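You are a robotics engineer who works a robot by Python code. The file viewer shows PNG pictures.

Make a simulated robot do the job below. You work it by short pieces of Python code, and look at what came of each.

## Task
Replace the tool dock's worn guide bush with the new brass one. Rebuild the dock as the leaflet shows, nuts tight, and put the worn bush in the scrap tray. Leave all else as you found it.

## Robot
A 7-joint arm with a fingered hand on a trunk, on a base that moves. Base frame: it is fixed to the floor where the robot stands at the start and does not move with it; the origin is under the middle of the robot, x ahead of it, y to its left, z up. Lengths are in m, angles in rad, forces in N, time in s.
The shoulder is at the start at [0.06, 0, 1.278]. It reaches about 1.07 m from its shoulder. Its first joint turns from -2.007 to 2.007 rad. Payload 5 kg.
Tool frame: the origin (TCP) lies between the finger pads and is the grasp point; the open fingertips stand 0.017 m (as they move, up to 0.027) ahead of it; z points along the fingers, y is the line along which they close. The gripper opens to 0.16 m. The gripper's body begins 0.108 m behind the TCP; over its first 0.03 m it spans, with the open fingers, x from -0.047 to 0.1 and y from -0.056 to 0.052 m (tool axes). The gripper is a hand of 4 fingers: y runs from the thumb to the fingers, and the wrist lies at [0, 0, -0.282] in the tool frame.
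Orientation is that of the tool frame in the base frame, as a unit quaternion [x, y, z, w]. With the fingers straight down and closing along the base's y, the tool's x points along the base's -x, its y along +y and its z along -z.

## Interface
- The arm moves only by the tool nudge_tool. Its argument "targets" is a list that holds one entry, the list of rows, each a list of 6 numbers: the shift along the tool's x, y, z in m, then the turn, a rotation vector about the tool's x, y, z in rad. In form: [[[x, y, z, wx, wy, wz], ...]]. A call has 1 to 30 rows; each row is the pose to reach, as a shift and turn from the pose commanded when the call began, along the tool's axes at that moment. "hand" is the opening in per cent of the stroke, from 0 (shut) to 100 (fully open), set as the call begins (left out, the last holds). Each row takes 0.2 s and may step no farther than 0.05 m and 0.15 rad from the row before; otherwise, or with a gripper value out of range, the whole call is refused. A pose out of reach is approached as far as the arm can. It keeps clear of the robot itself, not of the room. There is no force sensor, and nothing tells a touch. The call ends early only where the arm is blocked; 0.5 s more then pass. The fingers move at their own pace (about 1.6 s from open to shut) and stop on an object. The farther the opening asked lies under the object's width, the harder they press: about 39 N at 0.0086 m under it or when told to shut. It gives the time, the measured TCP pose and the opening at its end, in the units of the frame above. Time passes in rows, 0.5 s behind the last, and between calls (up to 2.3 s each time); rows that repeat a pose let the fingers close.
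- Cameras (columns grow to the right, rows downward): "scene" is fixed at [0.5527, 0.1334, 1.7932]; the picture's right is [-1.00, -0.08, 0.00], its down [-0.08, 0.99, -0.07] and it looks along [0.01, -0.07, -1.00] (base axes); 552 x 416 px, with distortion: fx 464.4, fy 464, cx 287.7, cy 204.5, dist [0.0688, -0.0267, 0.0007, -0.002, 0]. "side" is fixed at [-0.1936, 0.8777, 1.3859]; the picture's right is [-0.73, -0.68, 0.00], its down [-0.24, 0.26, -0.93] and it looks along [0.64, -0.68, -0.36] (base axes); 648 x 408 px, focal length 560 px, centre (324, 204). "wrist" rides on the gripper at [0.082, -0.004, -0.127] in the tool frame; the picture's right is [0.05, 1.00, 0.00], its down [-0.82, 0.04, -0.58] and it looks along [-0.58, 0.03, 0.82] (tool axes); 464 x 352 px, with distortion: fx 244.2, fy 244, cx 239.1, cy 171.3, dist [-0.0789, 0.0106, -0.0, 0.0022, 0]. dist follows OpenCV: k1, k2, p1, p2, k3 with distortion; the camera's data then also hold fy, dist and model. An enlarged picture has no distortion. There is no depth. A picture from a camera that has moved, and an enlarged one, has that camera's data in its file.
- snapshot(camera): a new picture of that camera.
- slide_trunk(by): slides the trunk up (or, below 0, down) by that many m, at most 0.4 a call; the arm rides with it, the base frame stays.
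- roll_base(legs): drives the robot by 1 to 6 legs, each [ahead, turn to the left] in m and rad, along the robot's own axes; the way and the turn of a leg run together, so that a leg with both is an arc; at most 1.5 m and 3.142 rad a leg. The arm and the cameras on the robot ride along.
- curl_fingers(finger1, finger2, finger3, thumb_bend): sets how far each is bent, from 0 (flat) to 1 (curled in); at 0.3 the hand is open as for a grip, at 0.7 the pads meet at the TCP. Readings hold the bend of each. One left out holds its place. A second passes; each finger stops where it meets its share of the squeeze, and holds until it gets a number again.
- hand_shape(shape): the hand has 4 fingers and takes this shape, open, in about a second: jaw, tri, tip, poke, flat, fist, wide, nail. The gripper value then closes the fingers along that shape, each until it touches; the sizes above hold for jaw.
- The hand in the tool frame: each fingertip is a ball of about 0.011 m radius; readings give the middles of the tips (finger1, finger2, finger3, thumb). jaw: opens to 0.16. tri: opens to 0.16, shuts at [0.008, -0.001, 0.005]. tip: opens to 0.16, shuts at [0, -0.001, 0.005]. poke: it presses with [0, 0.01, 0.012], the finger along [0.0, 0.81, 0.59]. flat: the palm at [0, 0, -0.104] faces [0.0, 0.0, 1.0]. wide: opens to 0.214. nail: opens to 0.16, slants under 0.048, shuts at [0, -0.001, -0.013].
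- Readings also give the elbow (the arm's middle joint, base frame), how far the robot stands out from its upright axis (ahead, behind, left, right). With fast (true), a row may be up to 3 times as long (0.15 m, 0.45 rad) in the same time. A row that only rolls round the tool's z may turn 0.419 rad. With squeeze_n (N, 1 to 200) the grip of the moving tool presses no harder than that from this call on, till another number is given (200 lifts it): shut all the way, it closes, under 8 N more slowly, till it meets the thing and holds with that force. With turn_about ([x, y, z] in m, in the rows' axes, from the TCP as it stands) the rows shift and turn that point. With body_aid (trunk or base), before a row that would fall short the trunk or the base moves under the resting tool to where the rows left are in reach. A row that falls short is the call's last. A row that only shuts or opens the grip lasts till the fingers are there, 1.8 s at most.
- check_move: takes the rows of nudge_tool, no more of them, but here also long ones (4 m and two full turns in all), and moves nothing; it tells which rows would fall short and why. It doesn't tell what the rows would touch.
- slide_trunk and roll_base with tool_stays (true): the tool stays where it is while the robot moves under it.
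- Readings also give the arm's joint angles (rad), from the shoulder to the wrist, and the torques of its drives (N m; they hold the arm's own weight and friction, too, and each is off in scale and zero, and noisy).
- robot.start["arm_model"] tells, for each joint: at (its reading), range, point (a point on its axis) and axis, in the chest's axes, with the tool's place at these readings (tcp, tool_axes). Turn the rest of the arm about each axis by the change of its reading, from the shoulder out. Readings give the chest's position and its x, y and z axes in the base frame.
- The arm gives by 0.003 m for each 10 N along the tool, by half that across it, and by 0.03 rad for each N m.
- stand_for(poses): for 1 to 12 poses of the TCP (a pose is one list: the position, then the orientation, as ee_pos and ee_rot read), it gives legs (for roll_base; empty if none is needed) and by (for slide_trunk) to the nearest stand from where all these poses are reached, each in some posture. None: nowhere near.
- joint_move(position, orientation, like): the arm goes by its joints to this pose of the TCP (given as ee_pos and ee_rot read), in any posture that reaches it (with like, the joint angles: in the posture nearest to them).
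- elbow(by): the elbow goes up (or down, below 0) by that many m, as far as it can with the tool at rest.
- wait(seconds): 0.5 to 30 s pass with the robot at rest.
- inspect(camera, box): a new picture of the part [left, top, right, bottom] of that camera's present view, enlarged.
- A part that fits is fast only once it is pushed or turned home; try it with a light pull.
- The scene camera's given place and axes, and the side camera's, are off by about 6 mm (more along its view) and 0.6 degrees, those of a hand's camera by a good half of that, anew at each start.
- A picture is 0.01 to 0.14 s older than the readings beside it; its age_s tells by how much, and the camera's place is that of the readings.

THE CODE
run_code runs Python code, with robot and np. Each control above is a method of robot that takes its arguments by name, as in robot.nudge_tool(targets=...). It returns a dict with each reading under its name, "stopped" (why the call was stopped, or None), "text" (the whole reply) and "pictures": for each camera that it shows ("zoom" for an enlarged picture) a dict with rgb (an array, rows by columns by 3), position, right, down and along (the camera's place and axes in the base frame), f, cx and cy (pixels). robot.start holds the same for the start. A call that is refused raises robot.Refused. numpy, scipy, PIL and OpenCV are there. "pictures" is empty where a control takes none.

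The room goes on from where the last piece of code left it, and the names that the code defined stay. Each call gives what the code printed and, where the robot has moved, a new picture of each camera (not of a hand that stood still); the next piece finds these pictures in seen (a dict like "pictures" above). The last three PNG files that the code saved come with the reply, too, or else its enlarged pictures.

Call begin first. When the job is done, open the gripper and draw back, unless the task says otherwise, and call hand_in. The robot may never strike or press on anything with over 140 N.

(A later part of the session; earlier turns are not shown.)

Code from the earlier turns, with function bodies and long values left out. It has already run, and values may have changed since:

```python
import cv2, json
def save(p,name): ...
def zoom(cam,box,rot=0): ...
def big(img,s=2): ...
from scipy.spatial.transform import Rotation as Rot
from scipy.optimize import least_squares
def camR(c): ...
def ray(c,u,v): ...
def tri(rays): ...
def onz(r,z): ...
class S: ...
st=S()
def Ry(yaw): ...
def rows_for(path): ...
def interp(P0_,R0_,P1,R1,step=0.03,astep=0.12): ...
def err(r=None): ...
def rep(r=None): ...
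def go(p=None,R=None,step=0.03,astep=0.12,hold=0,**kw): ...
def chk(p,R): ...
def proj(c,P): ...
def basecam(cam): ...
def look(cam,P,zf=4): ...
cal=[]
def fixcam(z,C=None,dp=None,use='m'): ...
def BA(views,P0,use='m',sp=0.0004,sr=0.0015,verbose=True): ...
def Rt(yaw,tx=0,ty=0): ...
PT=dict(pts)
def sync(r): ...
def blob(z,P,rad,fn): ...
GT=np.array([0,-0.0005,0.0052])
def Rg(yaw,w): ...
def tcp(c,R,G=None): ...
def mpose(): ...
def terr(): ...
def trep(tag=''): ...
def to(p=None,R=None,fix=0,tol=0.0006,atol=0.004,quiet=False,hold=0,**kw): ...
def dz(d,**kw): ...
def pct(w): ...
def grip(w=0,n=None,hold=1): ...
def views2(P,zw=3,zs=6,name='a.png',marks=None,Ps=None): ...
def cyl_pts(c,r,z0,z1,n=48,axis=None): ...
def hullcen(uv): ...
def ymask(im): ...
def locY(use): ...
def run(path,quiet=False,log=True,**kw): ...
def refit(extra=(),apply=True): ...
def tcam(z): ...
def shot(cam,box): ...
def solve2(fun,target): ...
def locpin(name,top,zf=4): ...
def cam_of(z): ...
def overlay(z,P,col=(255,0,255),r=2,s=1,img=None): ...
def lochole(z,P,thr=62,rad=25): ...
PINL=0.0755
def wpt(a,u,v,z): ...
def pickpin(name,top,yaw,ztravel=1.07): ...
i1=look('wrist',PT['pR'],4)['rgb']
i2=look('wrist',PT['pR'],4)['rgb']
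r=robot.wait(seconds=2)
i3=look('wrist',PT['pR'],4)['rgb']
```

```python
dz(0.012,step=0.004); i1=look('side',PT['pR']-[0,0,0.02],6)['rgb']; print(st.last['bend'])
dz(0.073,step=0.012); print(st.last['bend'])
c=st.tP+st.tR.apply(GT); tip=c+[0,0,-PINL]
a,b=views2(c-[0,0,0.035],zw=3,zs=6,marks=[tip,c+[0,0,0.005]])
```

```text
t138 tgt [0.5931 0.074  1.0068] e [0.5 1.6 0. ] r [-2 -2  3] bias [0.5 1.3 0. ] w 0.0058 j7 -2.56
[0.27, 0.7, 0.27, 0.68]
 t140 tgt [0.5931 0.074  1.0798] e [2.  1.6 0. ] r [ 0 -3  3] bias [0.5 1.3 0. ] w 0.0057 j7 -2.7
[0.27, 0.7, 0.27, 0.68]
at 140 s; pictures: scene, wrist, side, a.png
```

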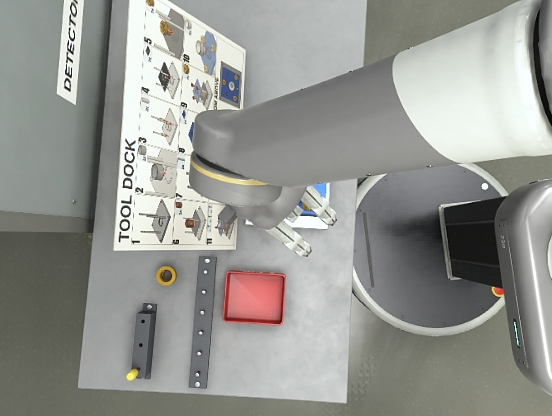

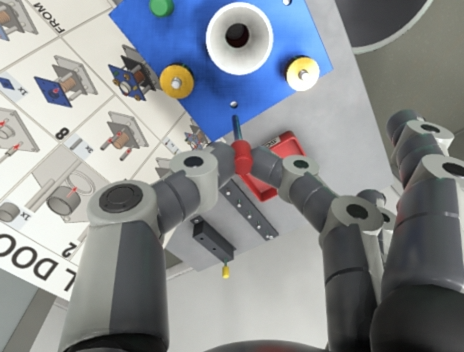

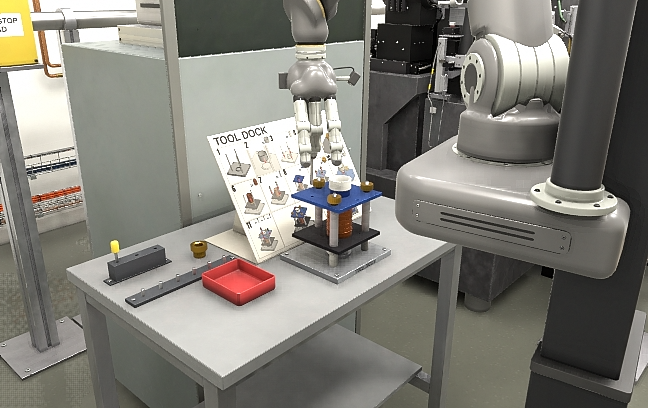

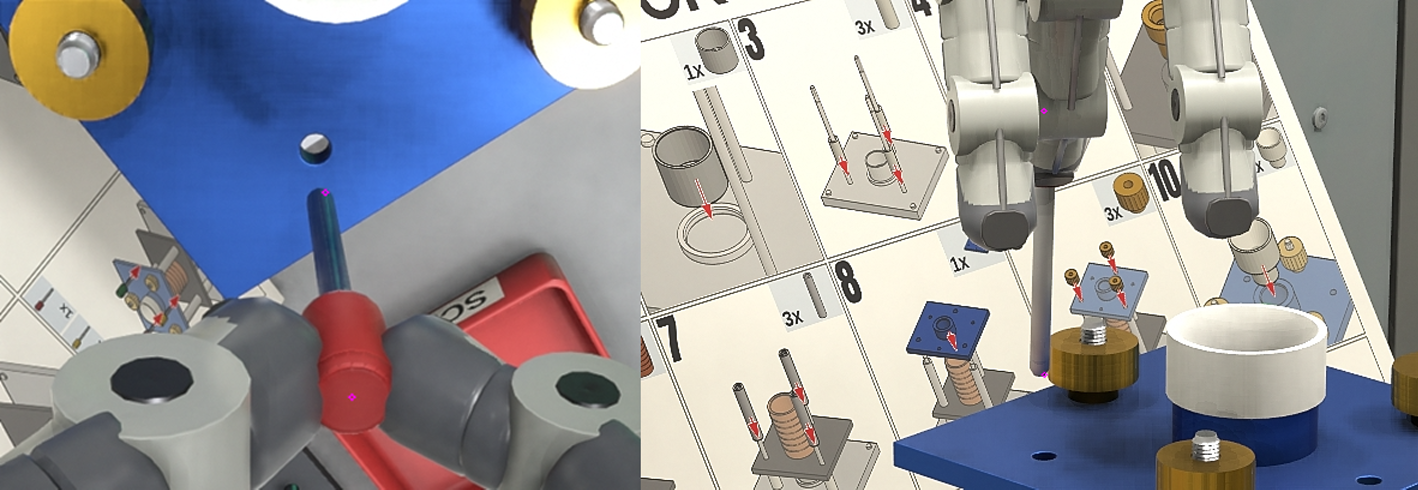

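```python
def overhole(H,yaw,h=0.016):
    global tip,a,b
    R=Rg(yaw,0.012); st.bP[:]=0
    to(tcp(np.r_[H[:2],max(st.tP[2],H[2]+PINL+0.06)],R),R,quiet=True)
    to(tcp(H+[0,0,PINL+h],R),step=0.02)
    c=st.tP+st.tR.apply(GT); tip=c+[0,0,-PINL]
    a,b=views2(H+[0,0,0.012],zw=6,zs=6,marks=[tip,H])
dz(0.03,quiet=True); to([0.65,0.30,1.11],quiet=True); to([0.8,0.36,1.03],quiet=True)
overhole(PT['h2'],1.0)
```

```text
t146 tgt [0.8271 0.3674 0.9559] e [ 0.1 -0.1  0.4] r [ 2 -3  1] bias [0. 0. 0.] w 0.0042 j7 -2.436
at 146 s; pictures: scene, wrist, side, a.png
```

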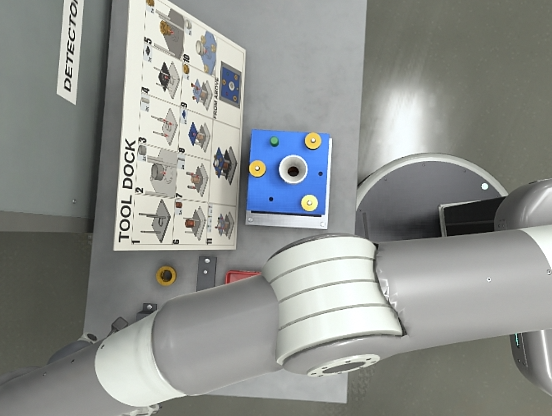

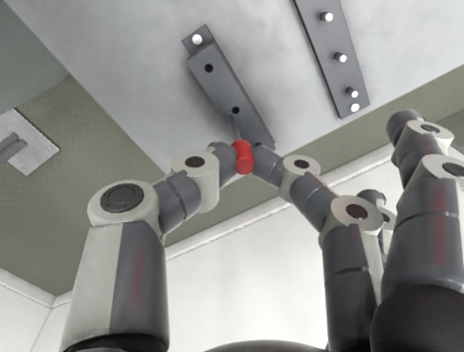

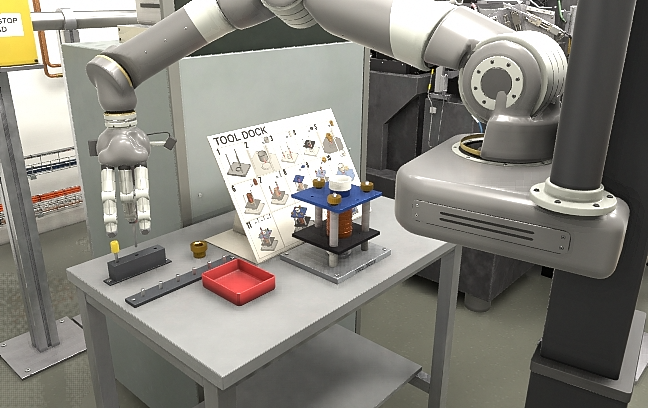

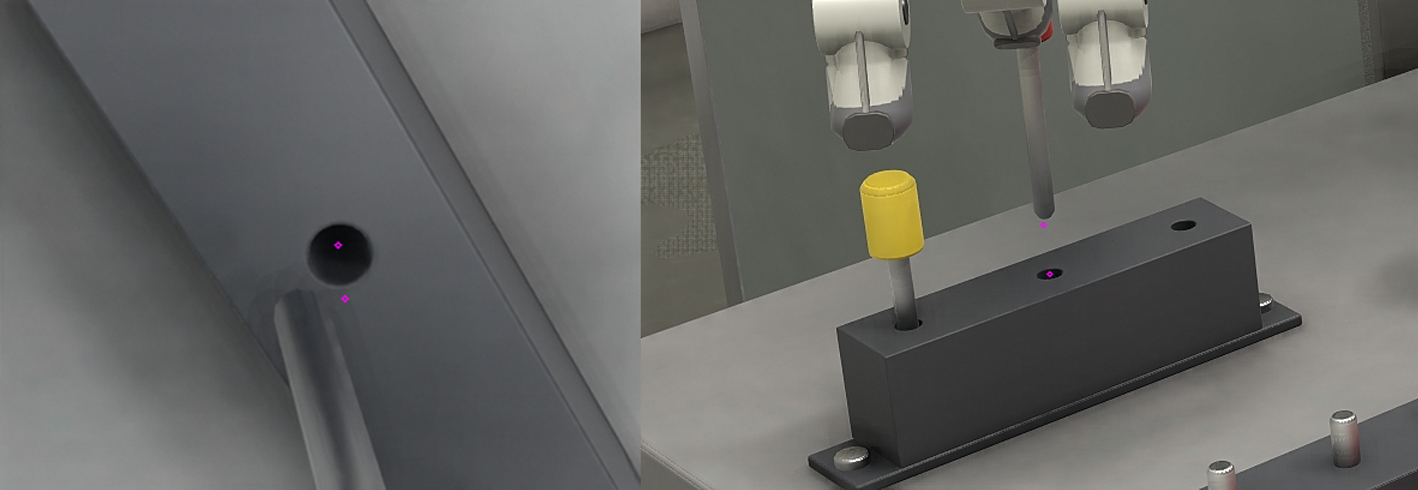

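```python
def spt(b,u,v): return ray(fixcam(b),(u-641+.5)/1.2,(v+.5)/1.2)
def wray(a,u,v): return ray(tcam(a),(u+.5)/1.383,(v+.5)/1.383)
tipc,e=tri([wray(a,299,313),spt(b,1044,209)]); print(tipc-tip,e)
c=st.tP+st.tR.apply(GT); ax=(tipc-c)/np.linalg.norm(tipc-c); print('axis in tool',st.tR.inv().apply(ax))
def align(ax): 
    v=np.cross(ax,[0,0,-1.]); return Rot.from_rotvec(v/np.linalg.norm(v)*np.arcsin(np.linalg.norm(v)))
R=align(ax)*st.tR
to(tcp(c,R),R,astep=0.03)
a,b=views2(PT['h2']+[0,0,0.012],zw=6,zs=6,marks=[tip,PT['h2']])
```

```text
[ 0.0044 -0.0026  0.0028] [np.float64(0.45), np.float64(0.45)]
axis in tool [-0.0022 -0.1313  0.9913]
 t147 tgt [0.8274 0.3672 0.9559] e [-0.8  0.2 -0.4] r [-3 -3  1] bias [0. 0. 0.] w 0.0058 j7 -2.527
at 147 s; pictures: scene, wrist, side, a.png
```

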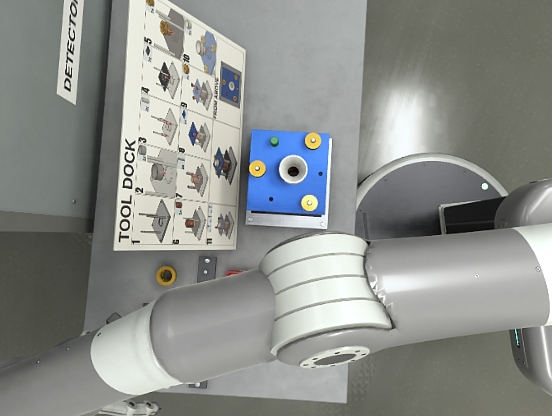

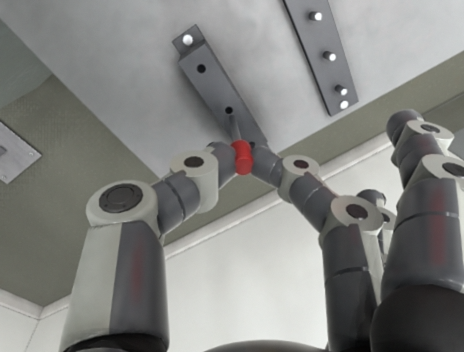

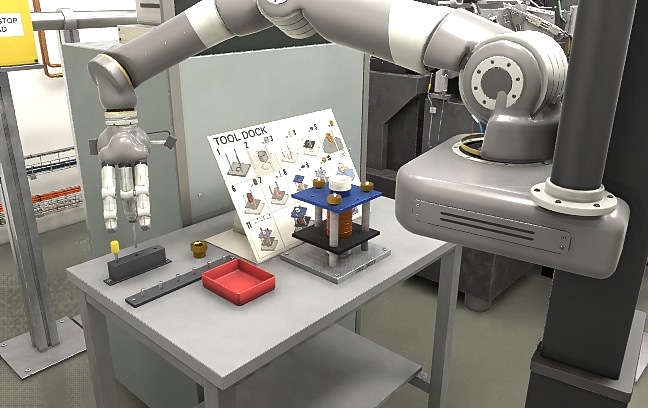

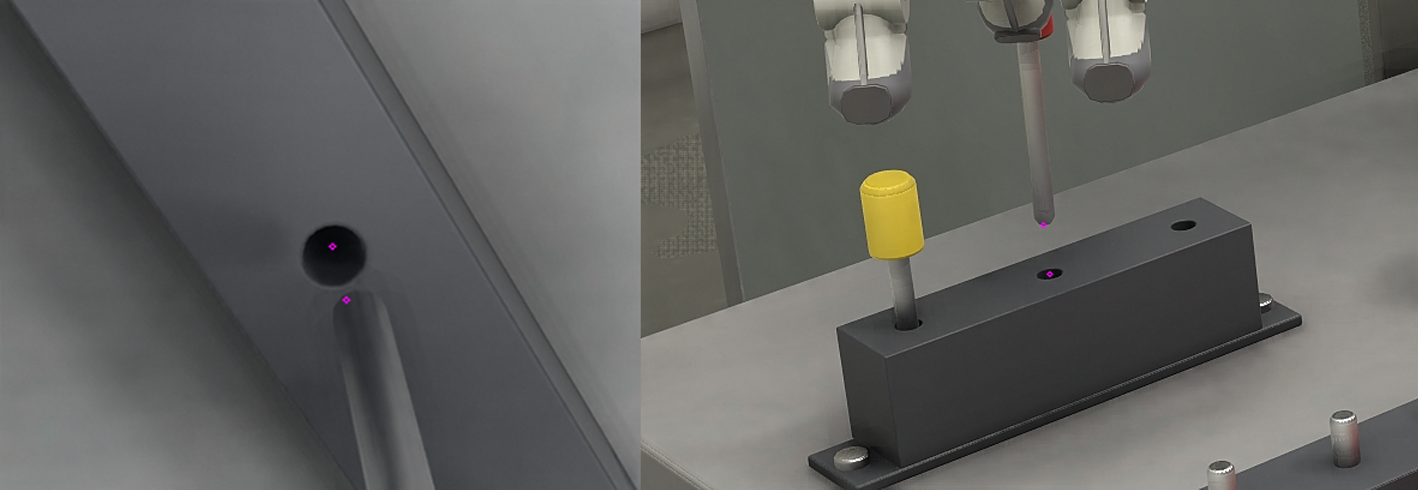

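```python
def enter(H,tuv,huv,h=0.016,depth=0.006):
    global a,b
    tipc=wpt(a,*tuv,tip[2]+0.00275); hole=wpt(a,*huv,H[2]); d=hole-tipc; d[2]=0; print('shift',d)
    to(st.tP+d,quiet=True); dz(-(h-0.003),step=0.005,quiet=True); dz(-0.003-depth,step=0.003)
    a,b=views2(H+[0,0,0.02],zw=4,zs=6)
enter(PT['h2'],(359,313),(334.5,255))
```

```text
shift [0.0011 0.0001 0.    ]
 t150 tgt [0.8285 0.3673 0.9339] e [-0.4 -0.   0.3] r [-3 -3  1] bias [0. 0. 0.] w 0.0058 j7 -2.524
at 150 s; pictures: scene, wrist, side, a.png
```

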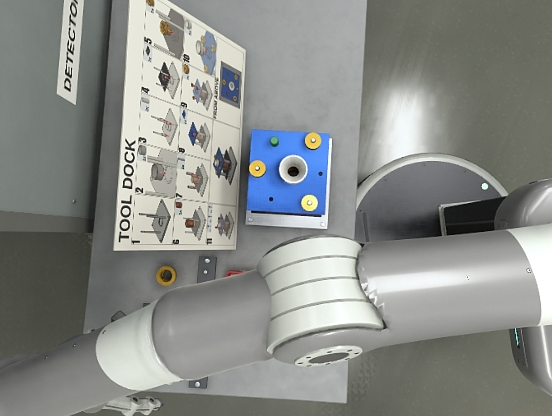

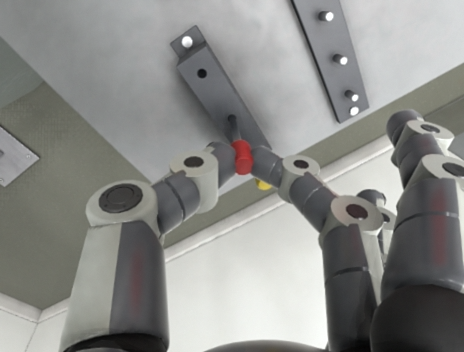

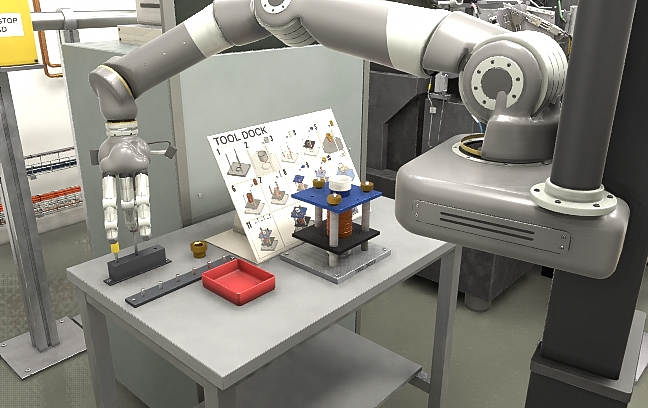

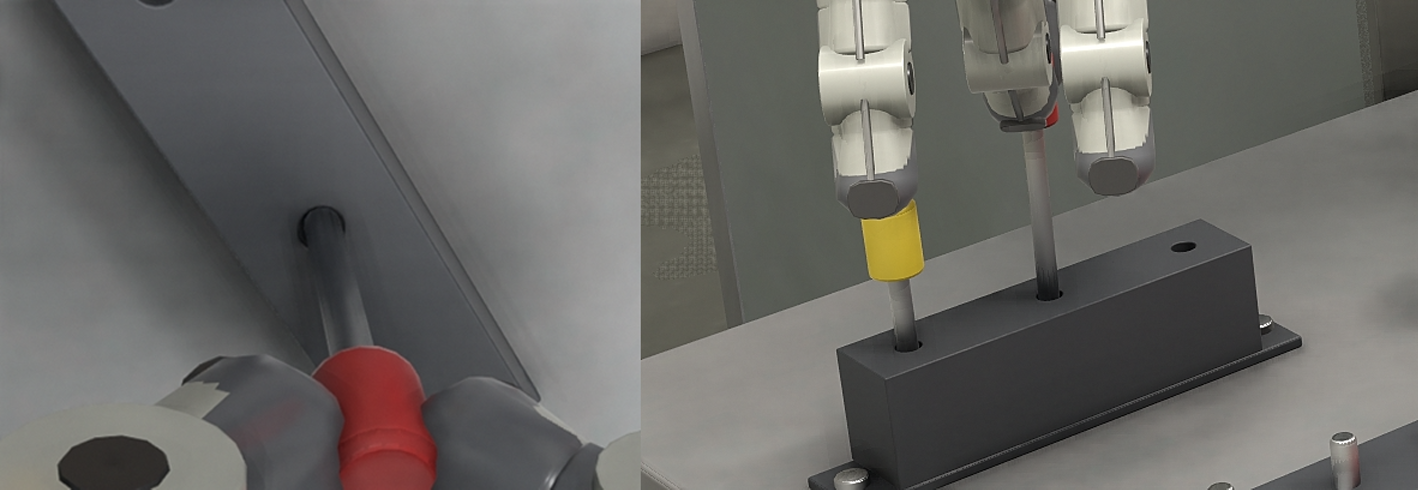

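```python
dz(-0.026,step=0.004); grip(0.028); print(st.last['bend']); dz(0.04,step=0.012,quiet=True)
save(look('side',PT['h2']+[0,0,0.03],6),'b.png')
def pickpin(name,top,yaw,ztravel=1.07,w=0.0105,R=None):
    R=Rg(yaw,0.012) if R is None else R; c=top-[0,0,0.0052]; st.bP[:]=0
    to(tcp(np.r_[c[:2],ztravel],R),R,hand=pct(0.028),quiet=True)
    to(tcp(c+[0,0,0.03],R),quiet=True); d=locpin(name,top); st.bP[:2]+=d
    dz(-0.015,quiet=True); d=locpin(name,top); st.bP[:2]+=d; i1=locpin.img
    assert np.abs(d).max()<0.002
    dz(-0.015,step=0.008); i2=look('wrist',top,4)['rgb']
    grip(w,15); print(st.last['bend']); i3=look('wrist',top,4)['rgb']
    save(np.hstack([i1,i2,i3]),'a.png')
dz(0.06,quiet=True); to([0.62,0.30,1.08],Ry(0),quiet=True); to([0.57,0.0,1.08],quiet=True)
pickpin('pG',PT['pG'],-0.92)
```

```text
t151 tgt [0.8285 0.3673 0.9079] e [-0.4  0.6  0.1] r [ 0 -6 -1] bias [0. 0. 0.] w 0.0058 j7 -2.517
grip t153 tgt [0.8285 0.3673 0.9079] e [-0.4  0.7 -0.4] r [-4 -6  4] bias [0. 0. 0.] w 0.0278 j7 -2.515
  tips [0.0002, 0.0239, 0.0056] [-0.0002, -0.0263, 0.0047]
[0.02, 0.63, 0.03, 0.63]
pin seen at offset [ 2.37 -1.01] area ratio 0.95
pin seen at offset [-0.73 -0.31] area ratio 0.95
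 t164 tgt [ 0.5952 -0.0255  0.9948] e [ 0.4 -2.4  0.1] r [ 4 -3  2] bias [ 1.6 -1.3  0. ] w 0.0284 j7 -1.189
grip t166 tgt [ 0.5952 -0.0255  0.9948] e [ 1.8 -1.5  0.3] r [ 3 -4  2] bias [ 1.6 -1.3  0. ] w 0.0106 j7 -1.19
  tips [-0.0002, 0.0111, 0.0052] [-0.0004, -0.0167, 0.003]
[0.16, 0.7, 0.17, 0.67]
at 166 s; pictures: scene, wrist, side, b.png, a.png
```

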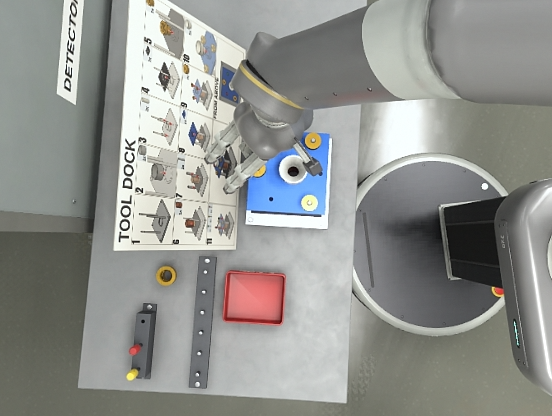

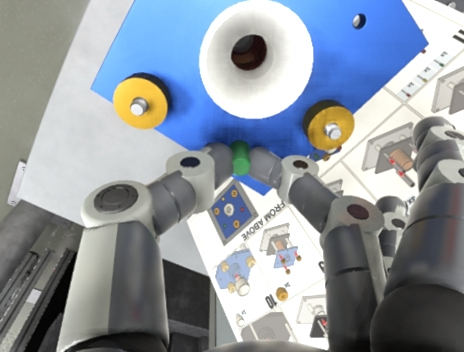

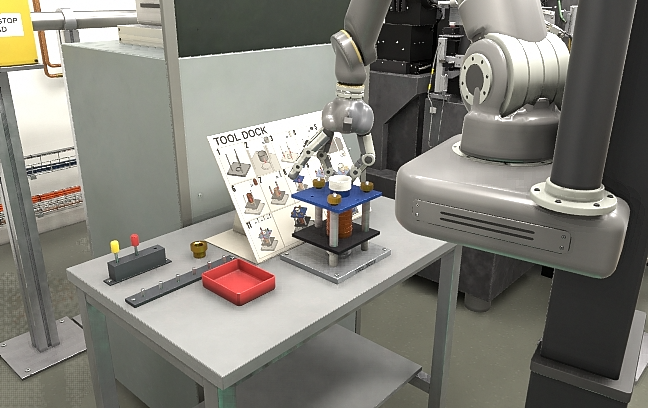

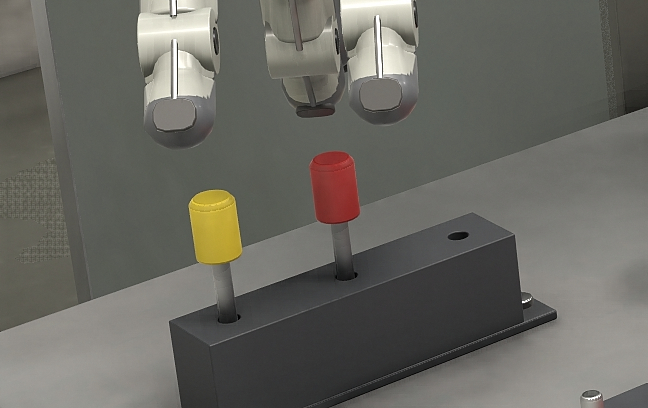

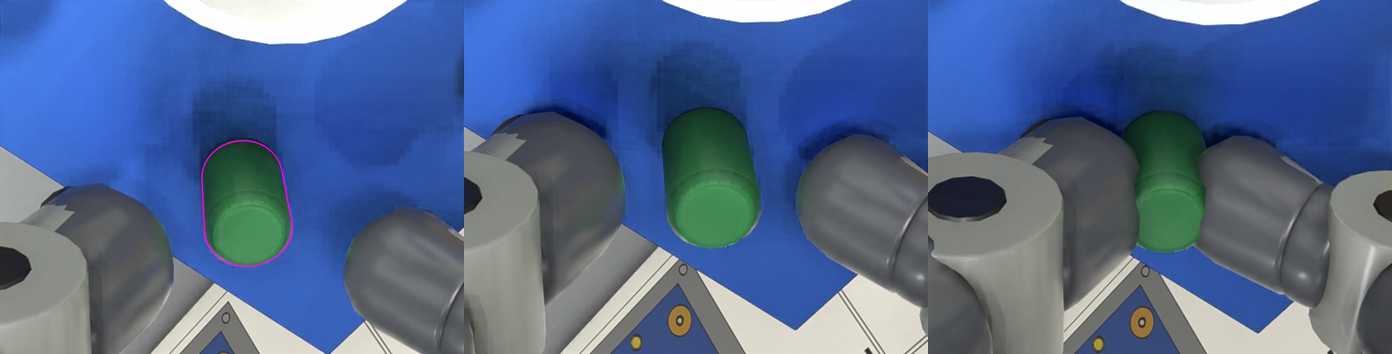

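```python
ims=[]
grip(0.024); 
grip(0,2.5,hold=3); print(st.last['bend']); ims.append(look('wrist',PT['pG'],4)['rgb'])
dz(0.012,step=0.004); print(st.last['fingertips']); ims.append(look('wrist',PT['pG']+[0,0,0.012],4)['rgb'])
save(np.hstack(ims),'a.png')
```

```text
grip t168 tgt [ 0.5952 -0.0255  0.9948] e [ 0.  -2.3  1.7] r [1 1 2] bias [ 1.6 -1.3  0. ] w 0.0244 j7 -1.189
  tips [-0.0002, 0.0217, 0.0056] [0.0001, -0.025, 0.0037]
grip t170 tgt [ 0.5952 -0.0255  0.9948] e [ 0.3 -2.   1.2] r [ 4 -3  2] bias [ 1.6 -1.3  0. ] w 0.0029 j7 -1.19
  tips [0.0005, 0.0119, 0.0067] [0.0005, -0.0143, 0.0042]
[0.11, 0.69, 0.08, 0.69]
 t171 tgt [ 0.5952 -0.0255  1.0068] e [ 0.6 -2.  -0.2] r [ 4 -3  3] bias [ 1.6 -1.3  0. ] w 0.003 j7 -1.199
[[0.0302, 0.1133, -0.0055], [0.0005, 0.0119, 0.0067], [-0.0299, 0.1135, -0.0051], [0.0005, -0.0143, 0.0042]]
at 171 s; pictures: scene, wrist, side, a.png
```

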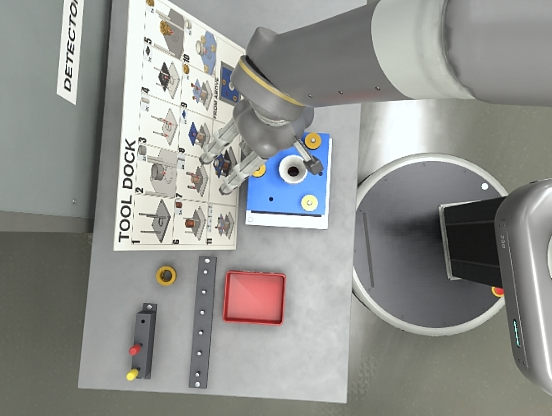

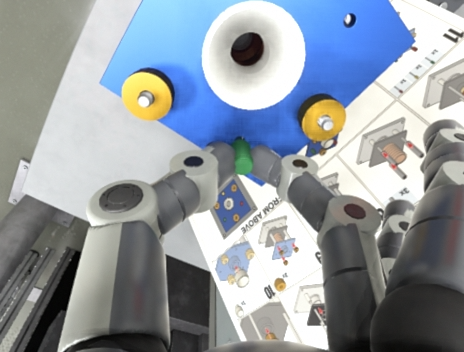

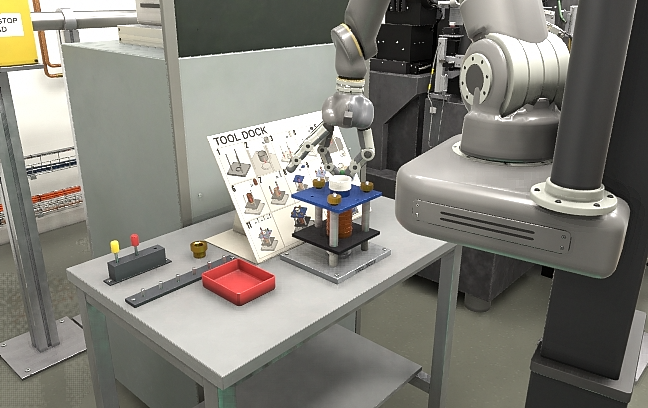

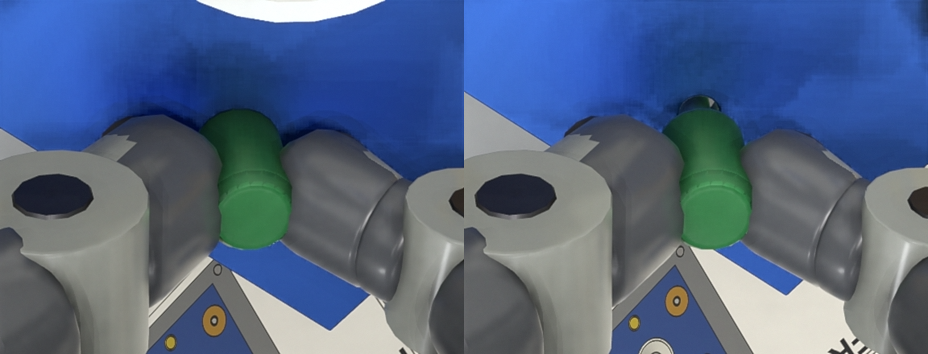

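```python
dz(0.075,step=0.012); dz(0.03,quiet=True)
to([0.62,0.30,1.11],Rg(0,0.012),quiet=True); to([0.79,0.33,1.03],Rg(0.9,0.012),quiet=True)
overhole(PT['h1'],1.0); print(st.last['fingertips'])
```

```text
t173 tgt [ 0.5952 -0.0255  1.0818] e [ 2.6 -0.8  1.1] r [ 4 -3  3] bias [ 1.6 -1.3  0. ] w 0.0029 j7 -1.257
 t180 tgt [0.8278 0.3222 0.9559] e [ 0.3  0.6 -1.3] r [-5  0 -7] bias [0. 0. 0.] w 0.0012 j7 -2.459
[[0.0302, 0.1133, -0.0055], [-0.0007, 0.0128, 0.0079], [-0.0299, 0.1135, -0.0051], [0.0005, -0.0143, 0.0042]]
at 180 s; pictures: scene, wrist, side, a.png
```

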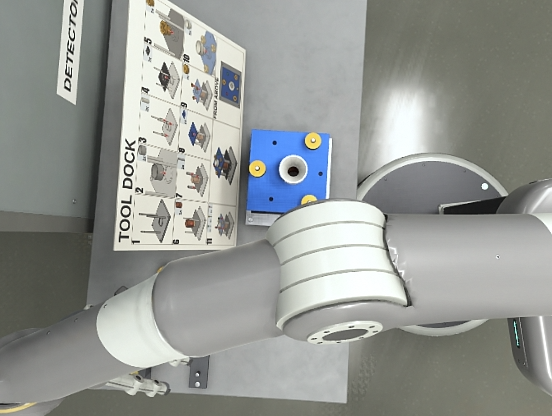

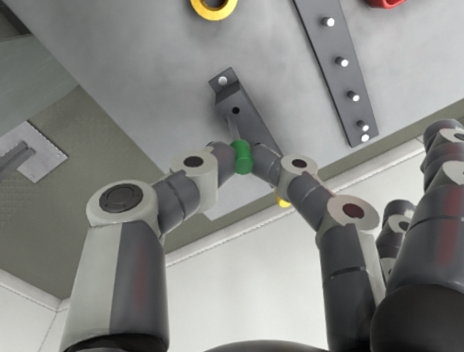

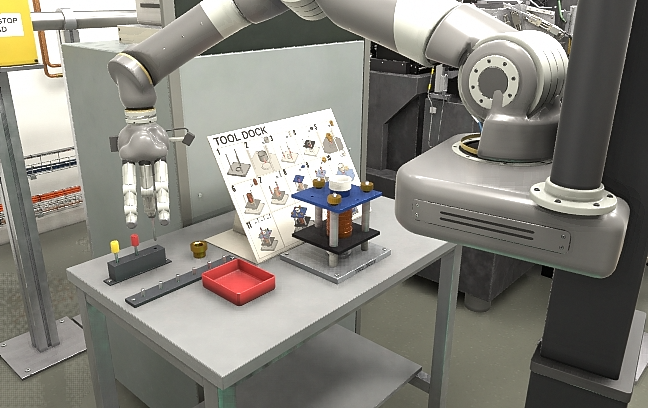

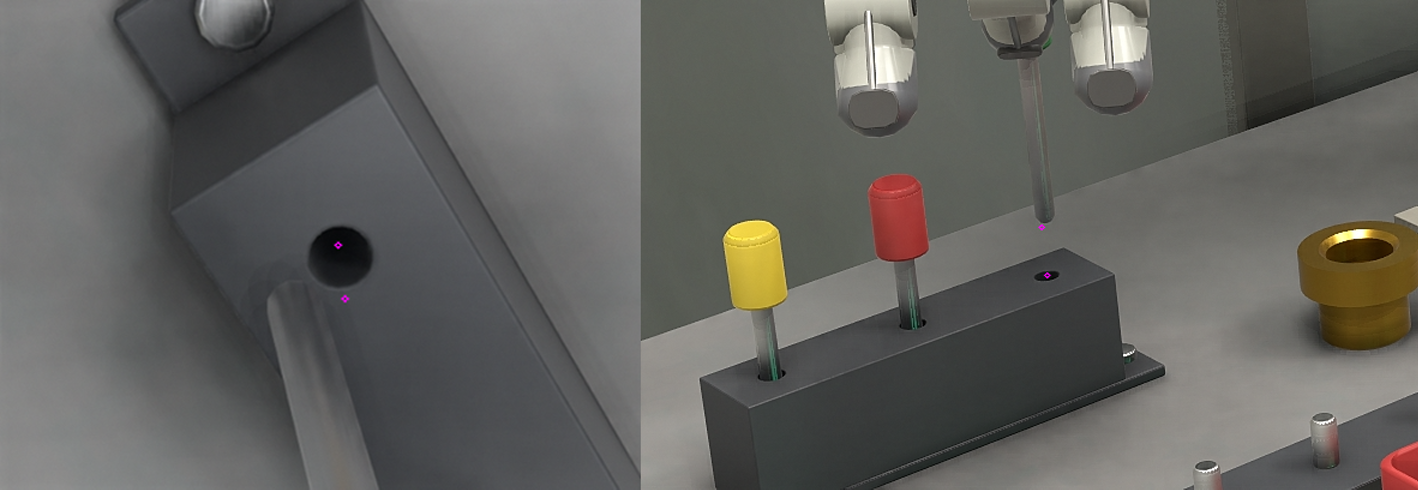

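```python
def plumb(H,tuv,k=0.85):
    global a,b
    tipc=wpt(a,*tuv,tip[2]+0.00275); c=st.tP+st.tR.apply(GT); ax=(tipc-c)/np.linalg.norm(tipc-c); print('axis in tool',st.tR.inv().apply(ax))
    R=Rot.from_rotvec(align(ax).as_rotvec()*k)*st.tR
    to(tcp(c,R),R,astep=0.03)
    a,b=views2(H+[0,0,0.012],zw=6,zs=6,marks=[tip,H])
plumb(PT['h1'],(292,306))
```

```text
axis in tool [ 0.0012 -0.1421  0.9899]
 t181 tgt [0.8281 0.322  0.9559] e [-0.4  0.7 -0.9] r [1 1 1] bias [0. 0. 0.] w 0.0012 j7 -2.559
at 181 s; pictures: scene, wrist, side, a.png
```

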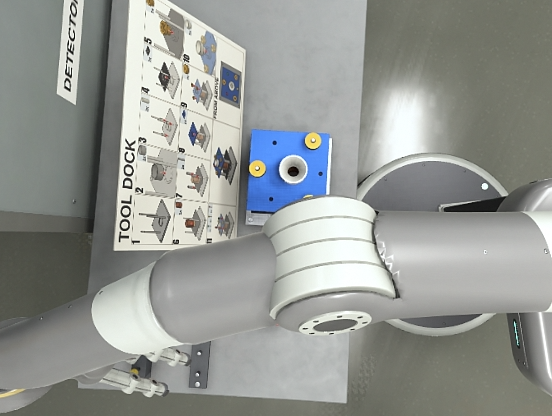

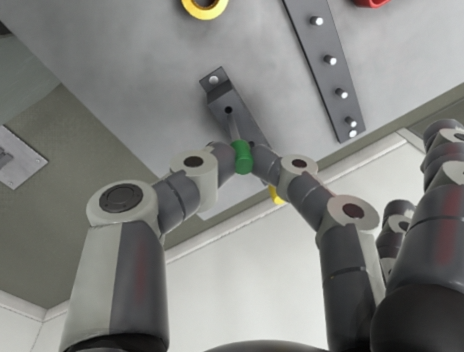

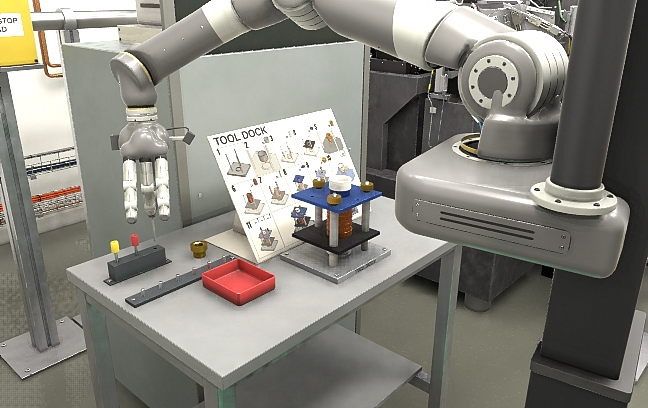

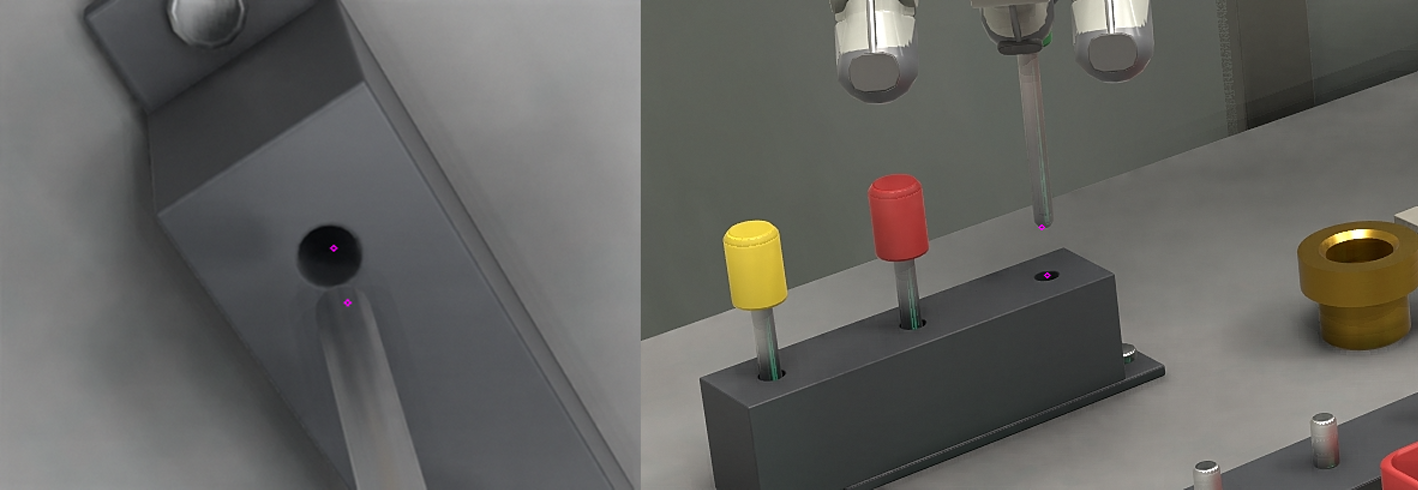

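```python
enter(PT['h1'],(342,309),(330,256),depth=0.008)
```

```text
shift [0.0003 0.0014 0.    ]
 t184 tgt [0.8285 0.3235 0.9319] e [ 0.1  1.  -0.7] r [-1  0  1] bias [0. 0. 0.] w 0.0012 j7 -2.55
at 184 s; pictures: scene, wrist, side, a.png
```

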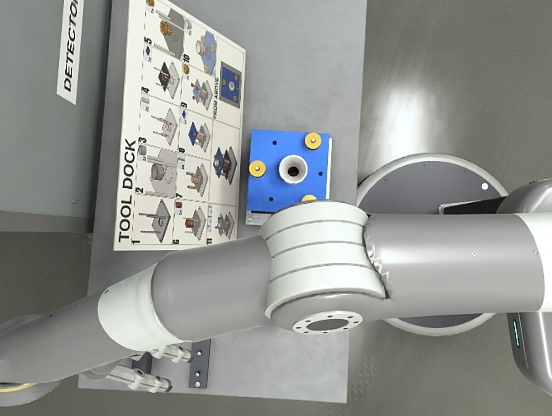

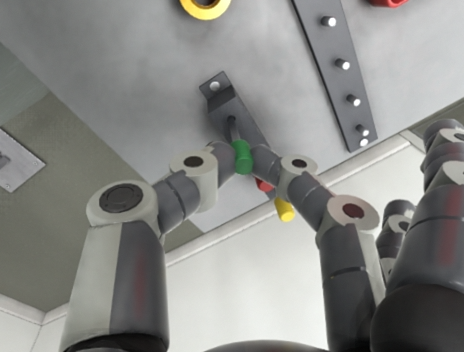

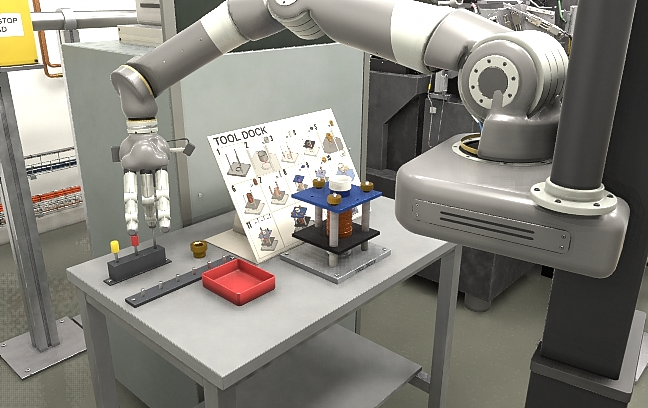

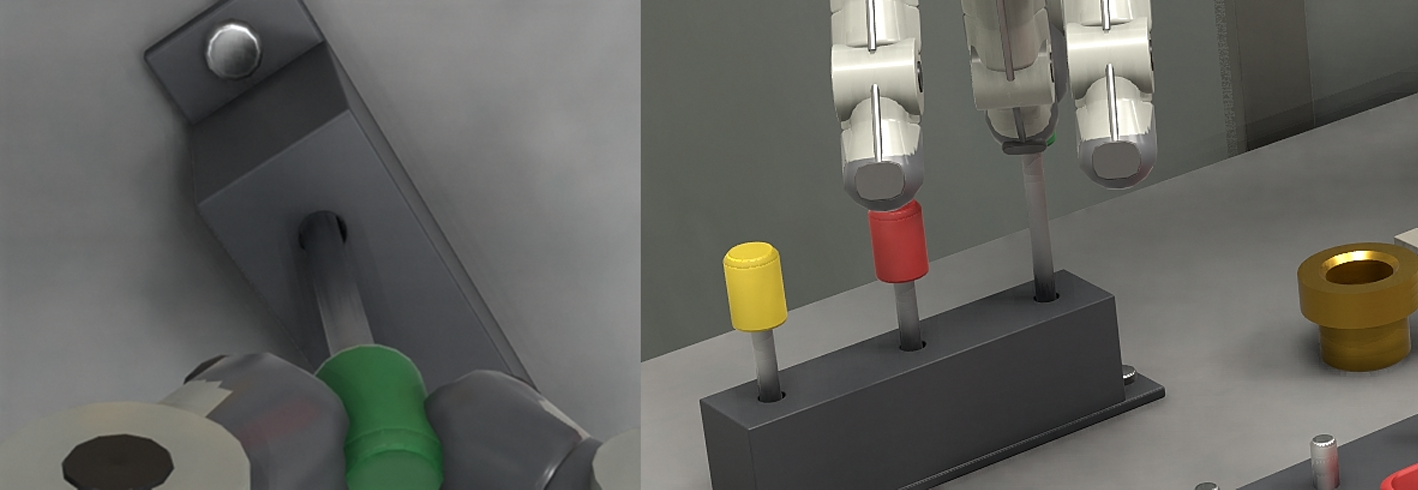

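```python
dz(-0.024,step=0.004); grip(0.028); dz(0.04,step=0.012,quiet=True)
save(look('side',PT['h2']+[0,0,0.03],6),'b.png')
DC=(PT['sA']+PT['sB']+PT['sC'])/3; DC[2]=0.974; print(DC)
def sample(img,uv):
    return cv2.remap(img,(uv[...,0]-0.5).astype(np.float32),(uv[...,1]-0.5).astype(np.float32),cv2.INTER_LINEAR,borderMode=cv2.BORDER_REPLICATE)
def edges(z,c,P,Pout,rng,minG=6):
    # for model points P (Pout: a bit outward), find the strongest colour edge along the image normal
    img=cv2.GaussianBlur(z['rgb'].astype(np.float32),(0,0),0.8); uv=proj(c,P); n=proj(c,Pout)-uv; n/=np.linalg.norm(n,axis=1)[:,None]
    s=np.arange(-rng,rng+.01,0.5); q=uv[:,None]+n[:,None]*s[None,:,None]; v=sample(img,q)
    g=np.linalg.norm(v[:,2:]-v[:,:-2],axis=2); g=g*np.exp(-(s[1:-1]/rng)**2*0.5); k=g.argmax(1); i=np.arange(len(P)); kk=np.clip(k,1,g.shape[1]-2)
    den=g[i,kk-1]-2*g[i,kk]+g[i,kk+1]; off=np.clip(0.5*(g[i,kk-1]-g[i,kk+1])/np.where(np.abs(den)<1e-6,-1,den),-1,1)
    e=uv+n*(s[1:-1][kk]+off*0.5)[:,None]; H,W=img.shape[:2]
    ok=(g[i,k]>minG)&(k==kk)&(e[:,0]>2)&(e[:,1]>2)&(e[:,0]<W-2)&(e[:,1]<H-2)
    return e,ok
def fitcirc(z,C0,r0,rngs=(14,6,3),freer=False,arc=None,c=None,quiet=False):
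    c=c or cam_of(z); C0=np.array(C0,float); x=np.r_[C0[:2],r0]
    t=np.linspace(0,2*np.pi,90,endpoint=False) if arc is None else np.linspace(arc[0],arc[1],70); u=np.c_[np.cos(t),np.sin(t),0*t]
    for rng in rngs:
        cc=np.r_[x[:2],C0[2]]; e,ok=edges(z,c,cc+x[2]*u,cc+x[2]*1.05*u,rng)
        W=np.array([onz(ray(c,*p),C0[2])[:2] for p in e[ok]])
        f=lambda y:np.r_[(np.linalg.norm(W-y[:2],axis=1)-y[2])*1000,(y[2]-r0)*(30 if freer else 1e5)]
        best=None
        for dx in ([(0,0)] if rng<7 else [(i*0.001,j*0.001) for i in(-1.5,0,1.5) for j in(-1.5,0,1.5)]):
            s=least_squares(f,x+[dx[0],dx[1],0],loss='cauchy',f_scale=0.15,x_scale=0.001)
            if best is None or s.cost<best.cost: best=s
        s=best; x=s.x
    inl=(np.abs(s.fun[:-1])<0.25).sum()
    if not quiet: print('circle',x[:2],'off',np.round((x[:2]-C0[:2])*1000,2),'r %.2f'%(x[2]*1000),'inl',inl,'/',len(t))
    img=z['rgb'].copy(); tt=np.linspace(0,2*np.pi,36,endpoint=False)
    for p in proj(c,np.r_[x[:2],C0[2]]+x[2]*np.c_[np.cos(tt),np.sin(tt),0*tt]): cv2.circle(img,tuple(np.int32((p-0.5)*16)),14,(255,0,255),-1,cv2.LINE_AA,4)
    fitcirc.img=img; fitcirc.inl=inl/len(t); fitcirc.r=x[2]
    return x[:2]-C0[:2]
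FT=np.r_[DC[:2],1.009]
for i in (1,3,5): fitcirc(cal[i],FT,0.0242,freer=True,c=fixcam(cal[i]))
dz(0.06,quiet=True); to([0.62,0.30,1.08],Ry(0),quiet=True)
R=Rg(0,0.045); st.bP[:]=0
to(tcp(FT+[0,0,0.06],R),R,hand=pct(0.062),quiet=True); dz(-0.035)
z=look('wrist',FT,3); d=fitcirc(z,FT,0.0242,freer=True); save(fitcirc.img,'a.png')
```

```text
t185 tgt [0.8285 0.3235 0.9079] e [-0.1  1.2  1.2] r [-1  0  1] bias [0. 0. 0.] w 0.0025 j7 -2.541
grip t187 tgt [0.8285 0.3235 0.9079] e [-0.2  1.3  1.2] r [-1  0  1] bias [0. 0. 0.] w 0.0274 j7 -2.541
  tips [-0.0001, 0.0251, 0.0065] [0.0002, -0.0262, 0.0037]
[0.5583 0.0232 0.974 ]
circle [0.5589 0.0233] off [0.66 0.04] r 24.20 inl 89 / 90
circle [0.558  0.0225] off [-0.29 -0.72] r 24.21 inl 90 / 90
circle [0.5573 0.0244] off [-0.91  1.22] r 24.21 inl 90 / 90
 t195 tgt [0.5583 0.0236 1.0392] e [-0.3  0.4  0.4] r [-2 -2  2] bias [0. 0. 0.] w 0.061 j7 -1.901
circle [0.5601 0.0225] off [ 1.84 -0.75] r 24.36 inl 89 / 90
at 195 s; pictures: scene, wrist, side, b.png, a.png
```

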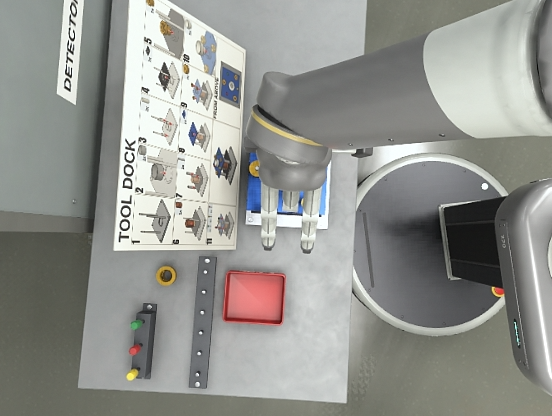

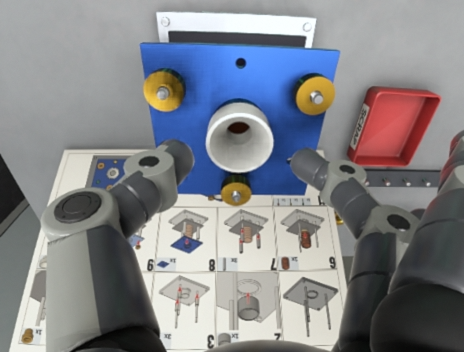

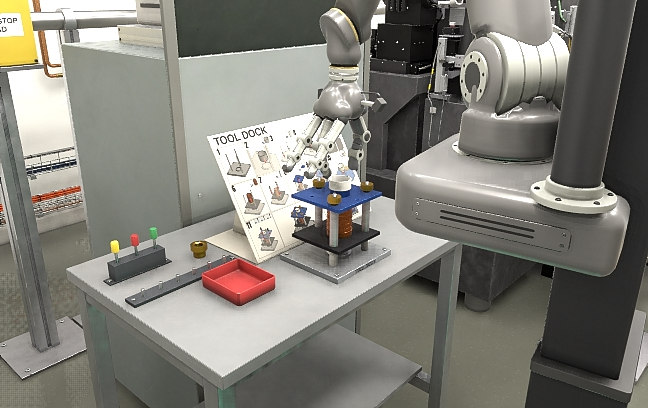

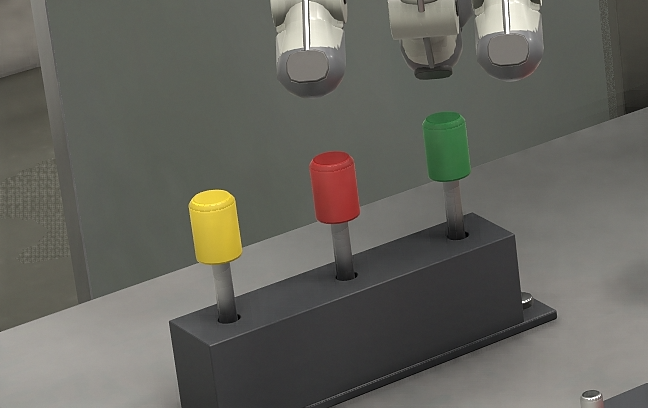

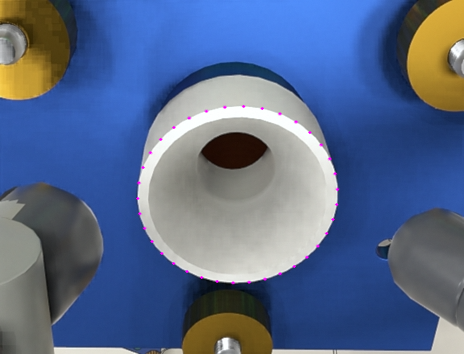

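```python
FT[2]=1.011
for i in (1,3,5): fitcirc(cal[i],FT,0.024,freer=True,c=fixcam(cal[i]))
d=fitcirc(z,FT,0.024,freer=True); st.bP[:2]+=d
to(tcp(np.r_[FT[:2],1.0005],R),step=0.01)
z=look('wrist',FT,3); d=fitcirc(z,FT,0.024); i1=fitcirc.img
grip(0.044,6,hold=2); print(st.last['bend'])
save(np.hstack([i1,look('wrist',FT,3)['rgb']]),'a.png')
```

```text
circle [0.558  0.0231] off [-0.26 -0.08] r 23.95 inl 89 / 90
circle [0.5582 0.0233] off [-0.04  0.06] r 23.96 inl 90 / 90
circle [0.5579 0.0238] off [-0.35  0.58] r 23.96 inl 90 / 90
circle [0.559  0.0223] off [ 0.74 -0.88] r 24.05 inl 89 / 90
 t196 tgt [0.5583 0.0236 1.0057] e [ 0.6 -1.   0.2] r [-2 -2  2] bias [ 0.7 -0.9  0. ] w 0.061 j7 -1.847
circle [0.5583 0.0238] off [0.06 0.59] r 24.00 inl 90 / 90
grip t198 tgt [0.5583 0.0236 1.0057] e [ 1.  -1.   0.1] r [-2 -2  2] bias [ 0.7 -0.9  0. ] w 0.0444 j7 -1.847
  tips [-0.0003, 0.0315, 0.0064] [0.0007, -0.0346, 0.0041]
[0.17, 0.59, 0.16, 0.59]
at 198 s; pictures: scene, wrist, side, a.png
```

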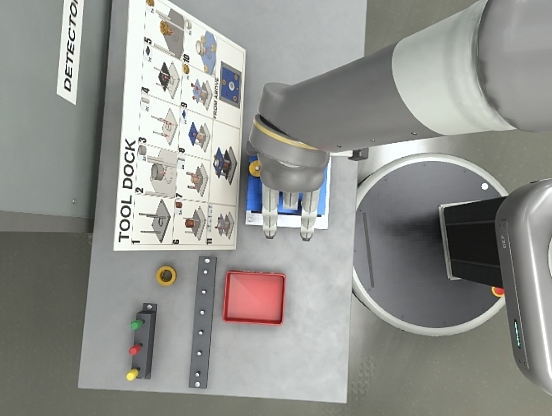

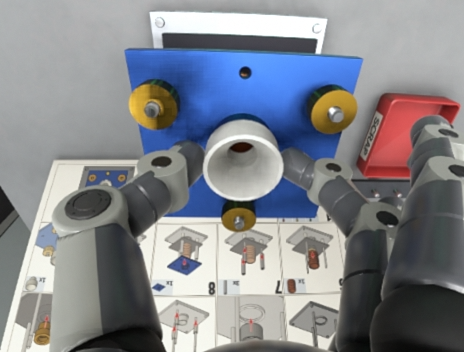

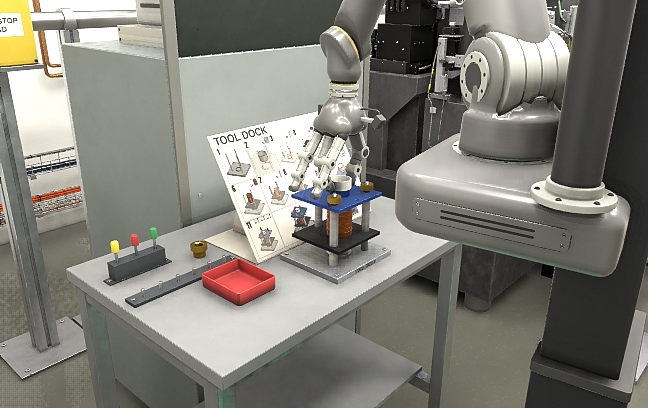

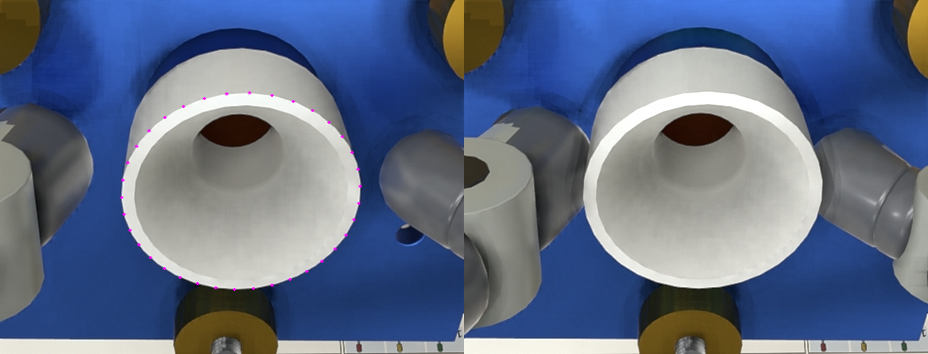

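```python
dz(0.008,step=0.004); dz(0.042,step=0.008); print(st.last['fingertips'])
a,b=views2(FT+[0,0,0.015],zw=3,zs=6,marks=[FT+[0,0,0.05],FT+[0,0,0.05-0.021],FT+[0,0,0.05-0.04]])
```

```text
t199 tgt [0.5583 0.0236 1.0137] e [ 0.5 -0.3  0.5] r [-2 -2  2] bias [ 0.7 -0.9  0. ] w 0.0449 j7 -1.859
 t200 tgt [0.5583 0.0236 1.0557] e [ 0.2 -0.9  0.6] r [-2 -2  2] bias [ 0.7 -0.9  0. ] w 0.0449 j7 -1.93
[[0.0302, 0.0982, 0.0032], [-0.0003, 0.0315, 0.0064], [-0.0302, 0.0979, 0.004], [0.0007, -0.0346, 0.0041]]
at 200 s; pictures: scene, wrist, side, a.png
```

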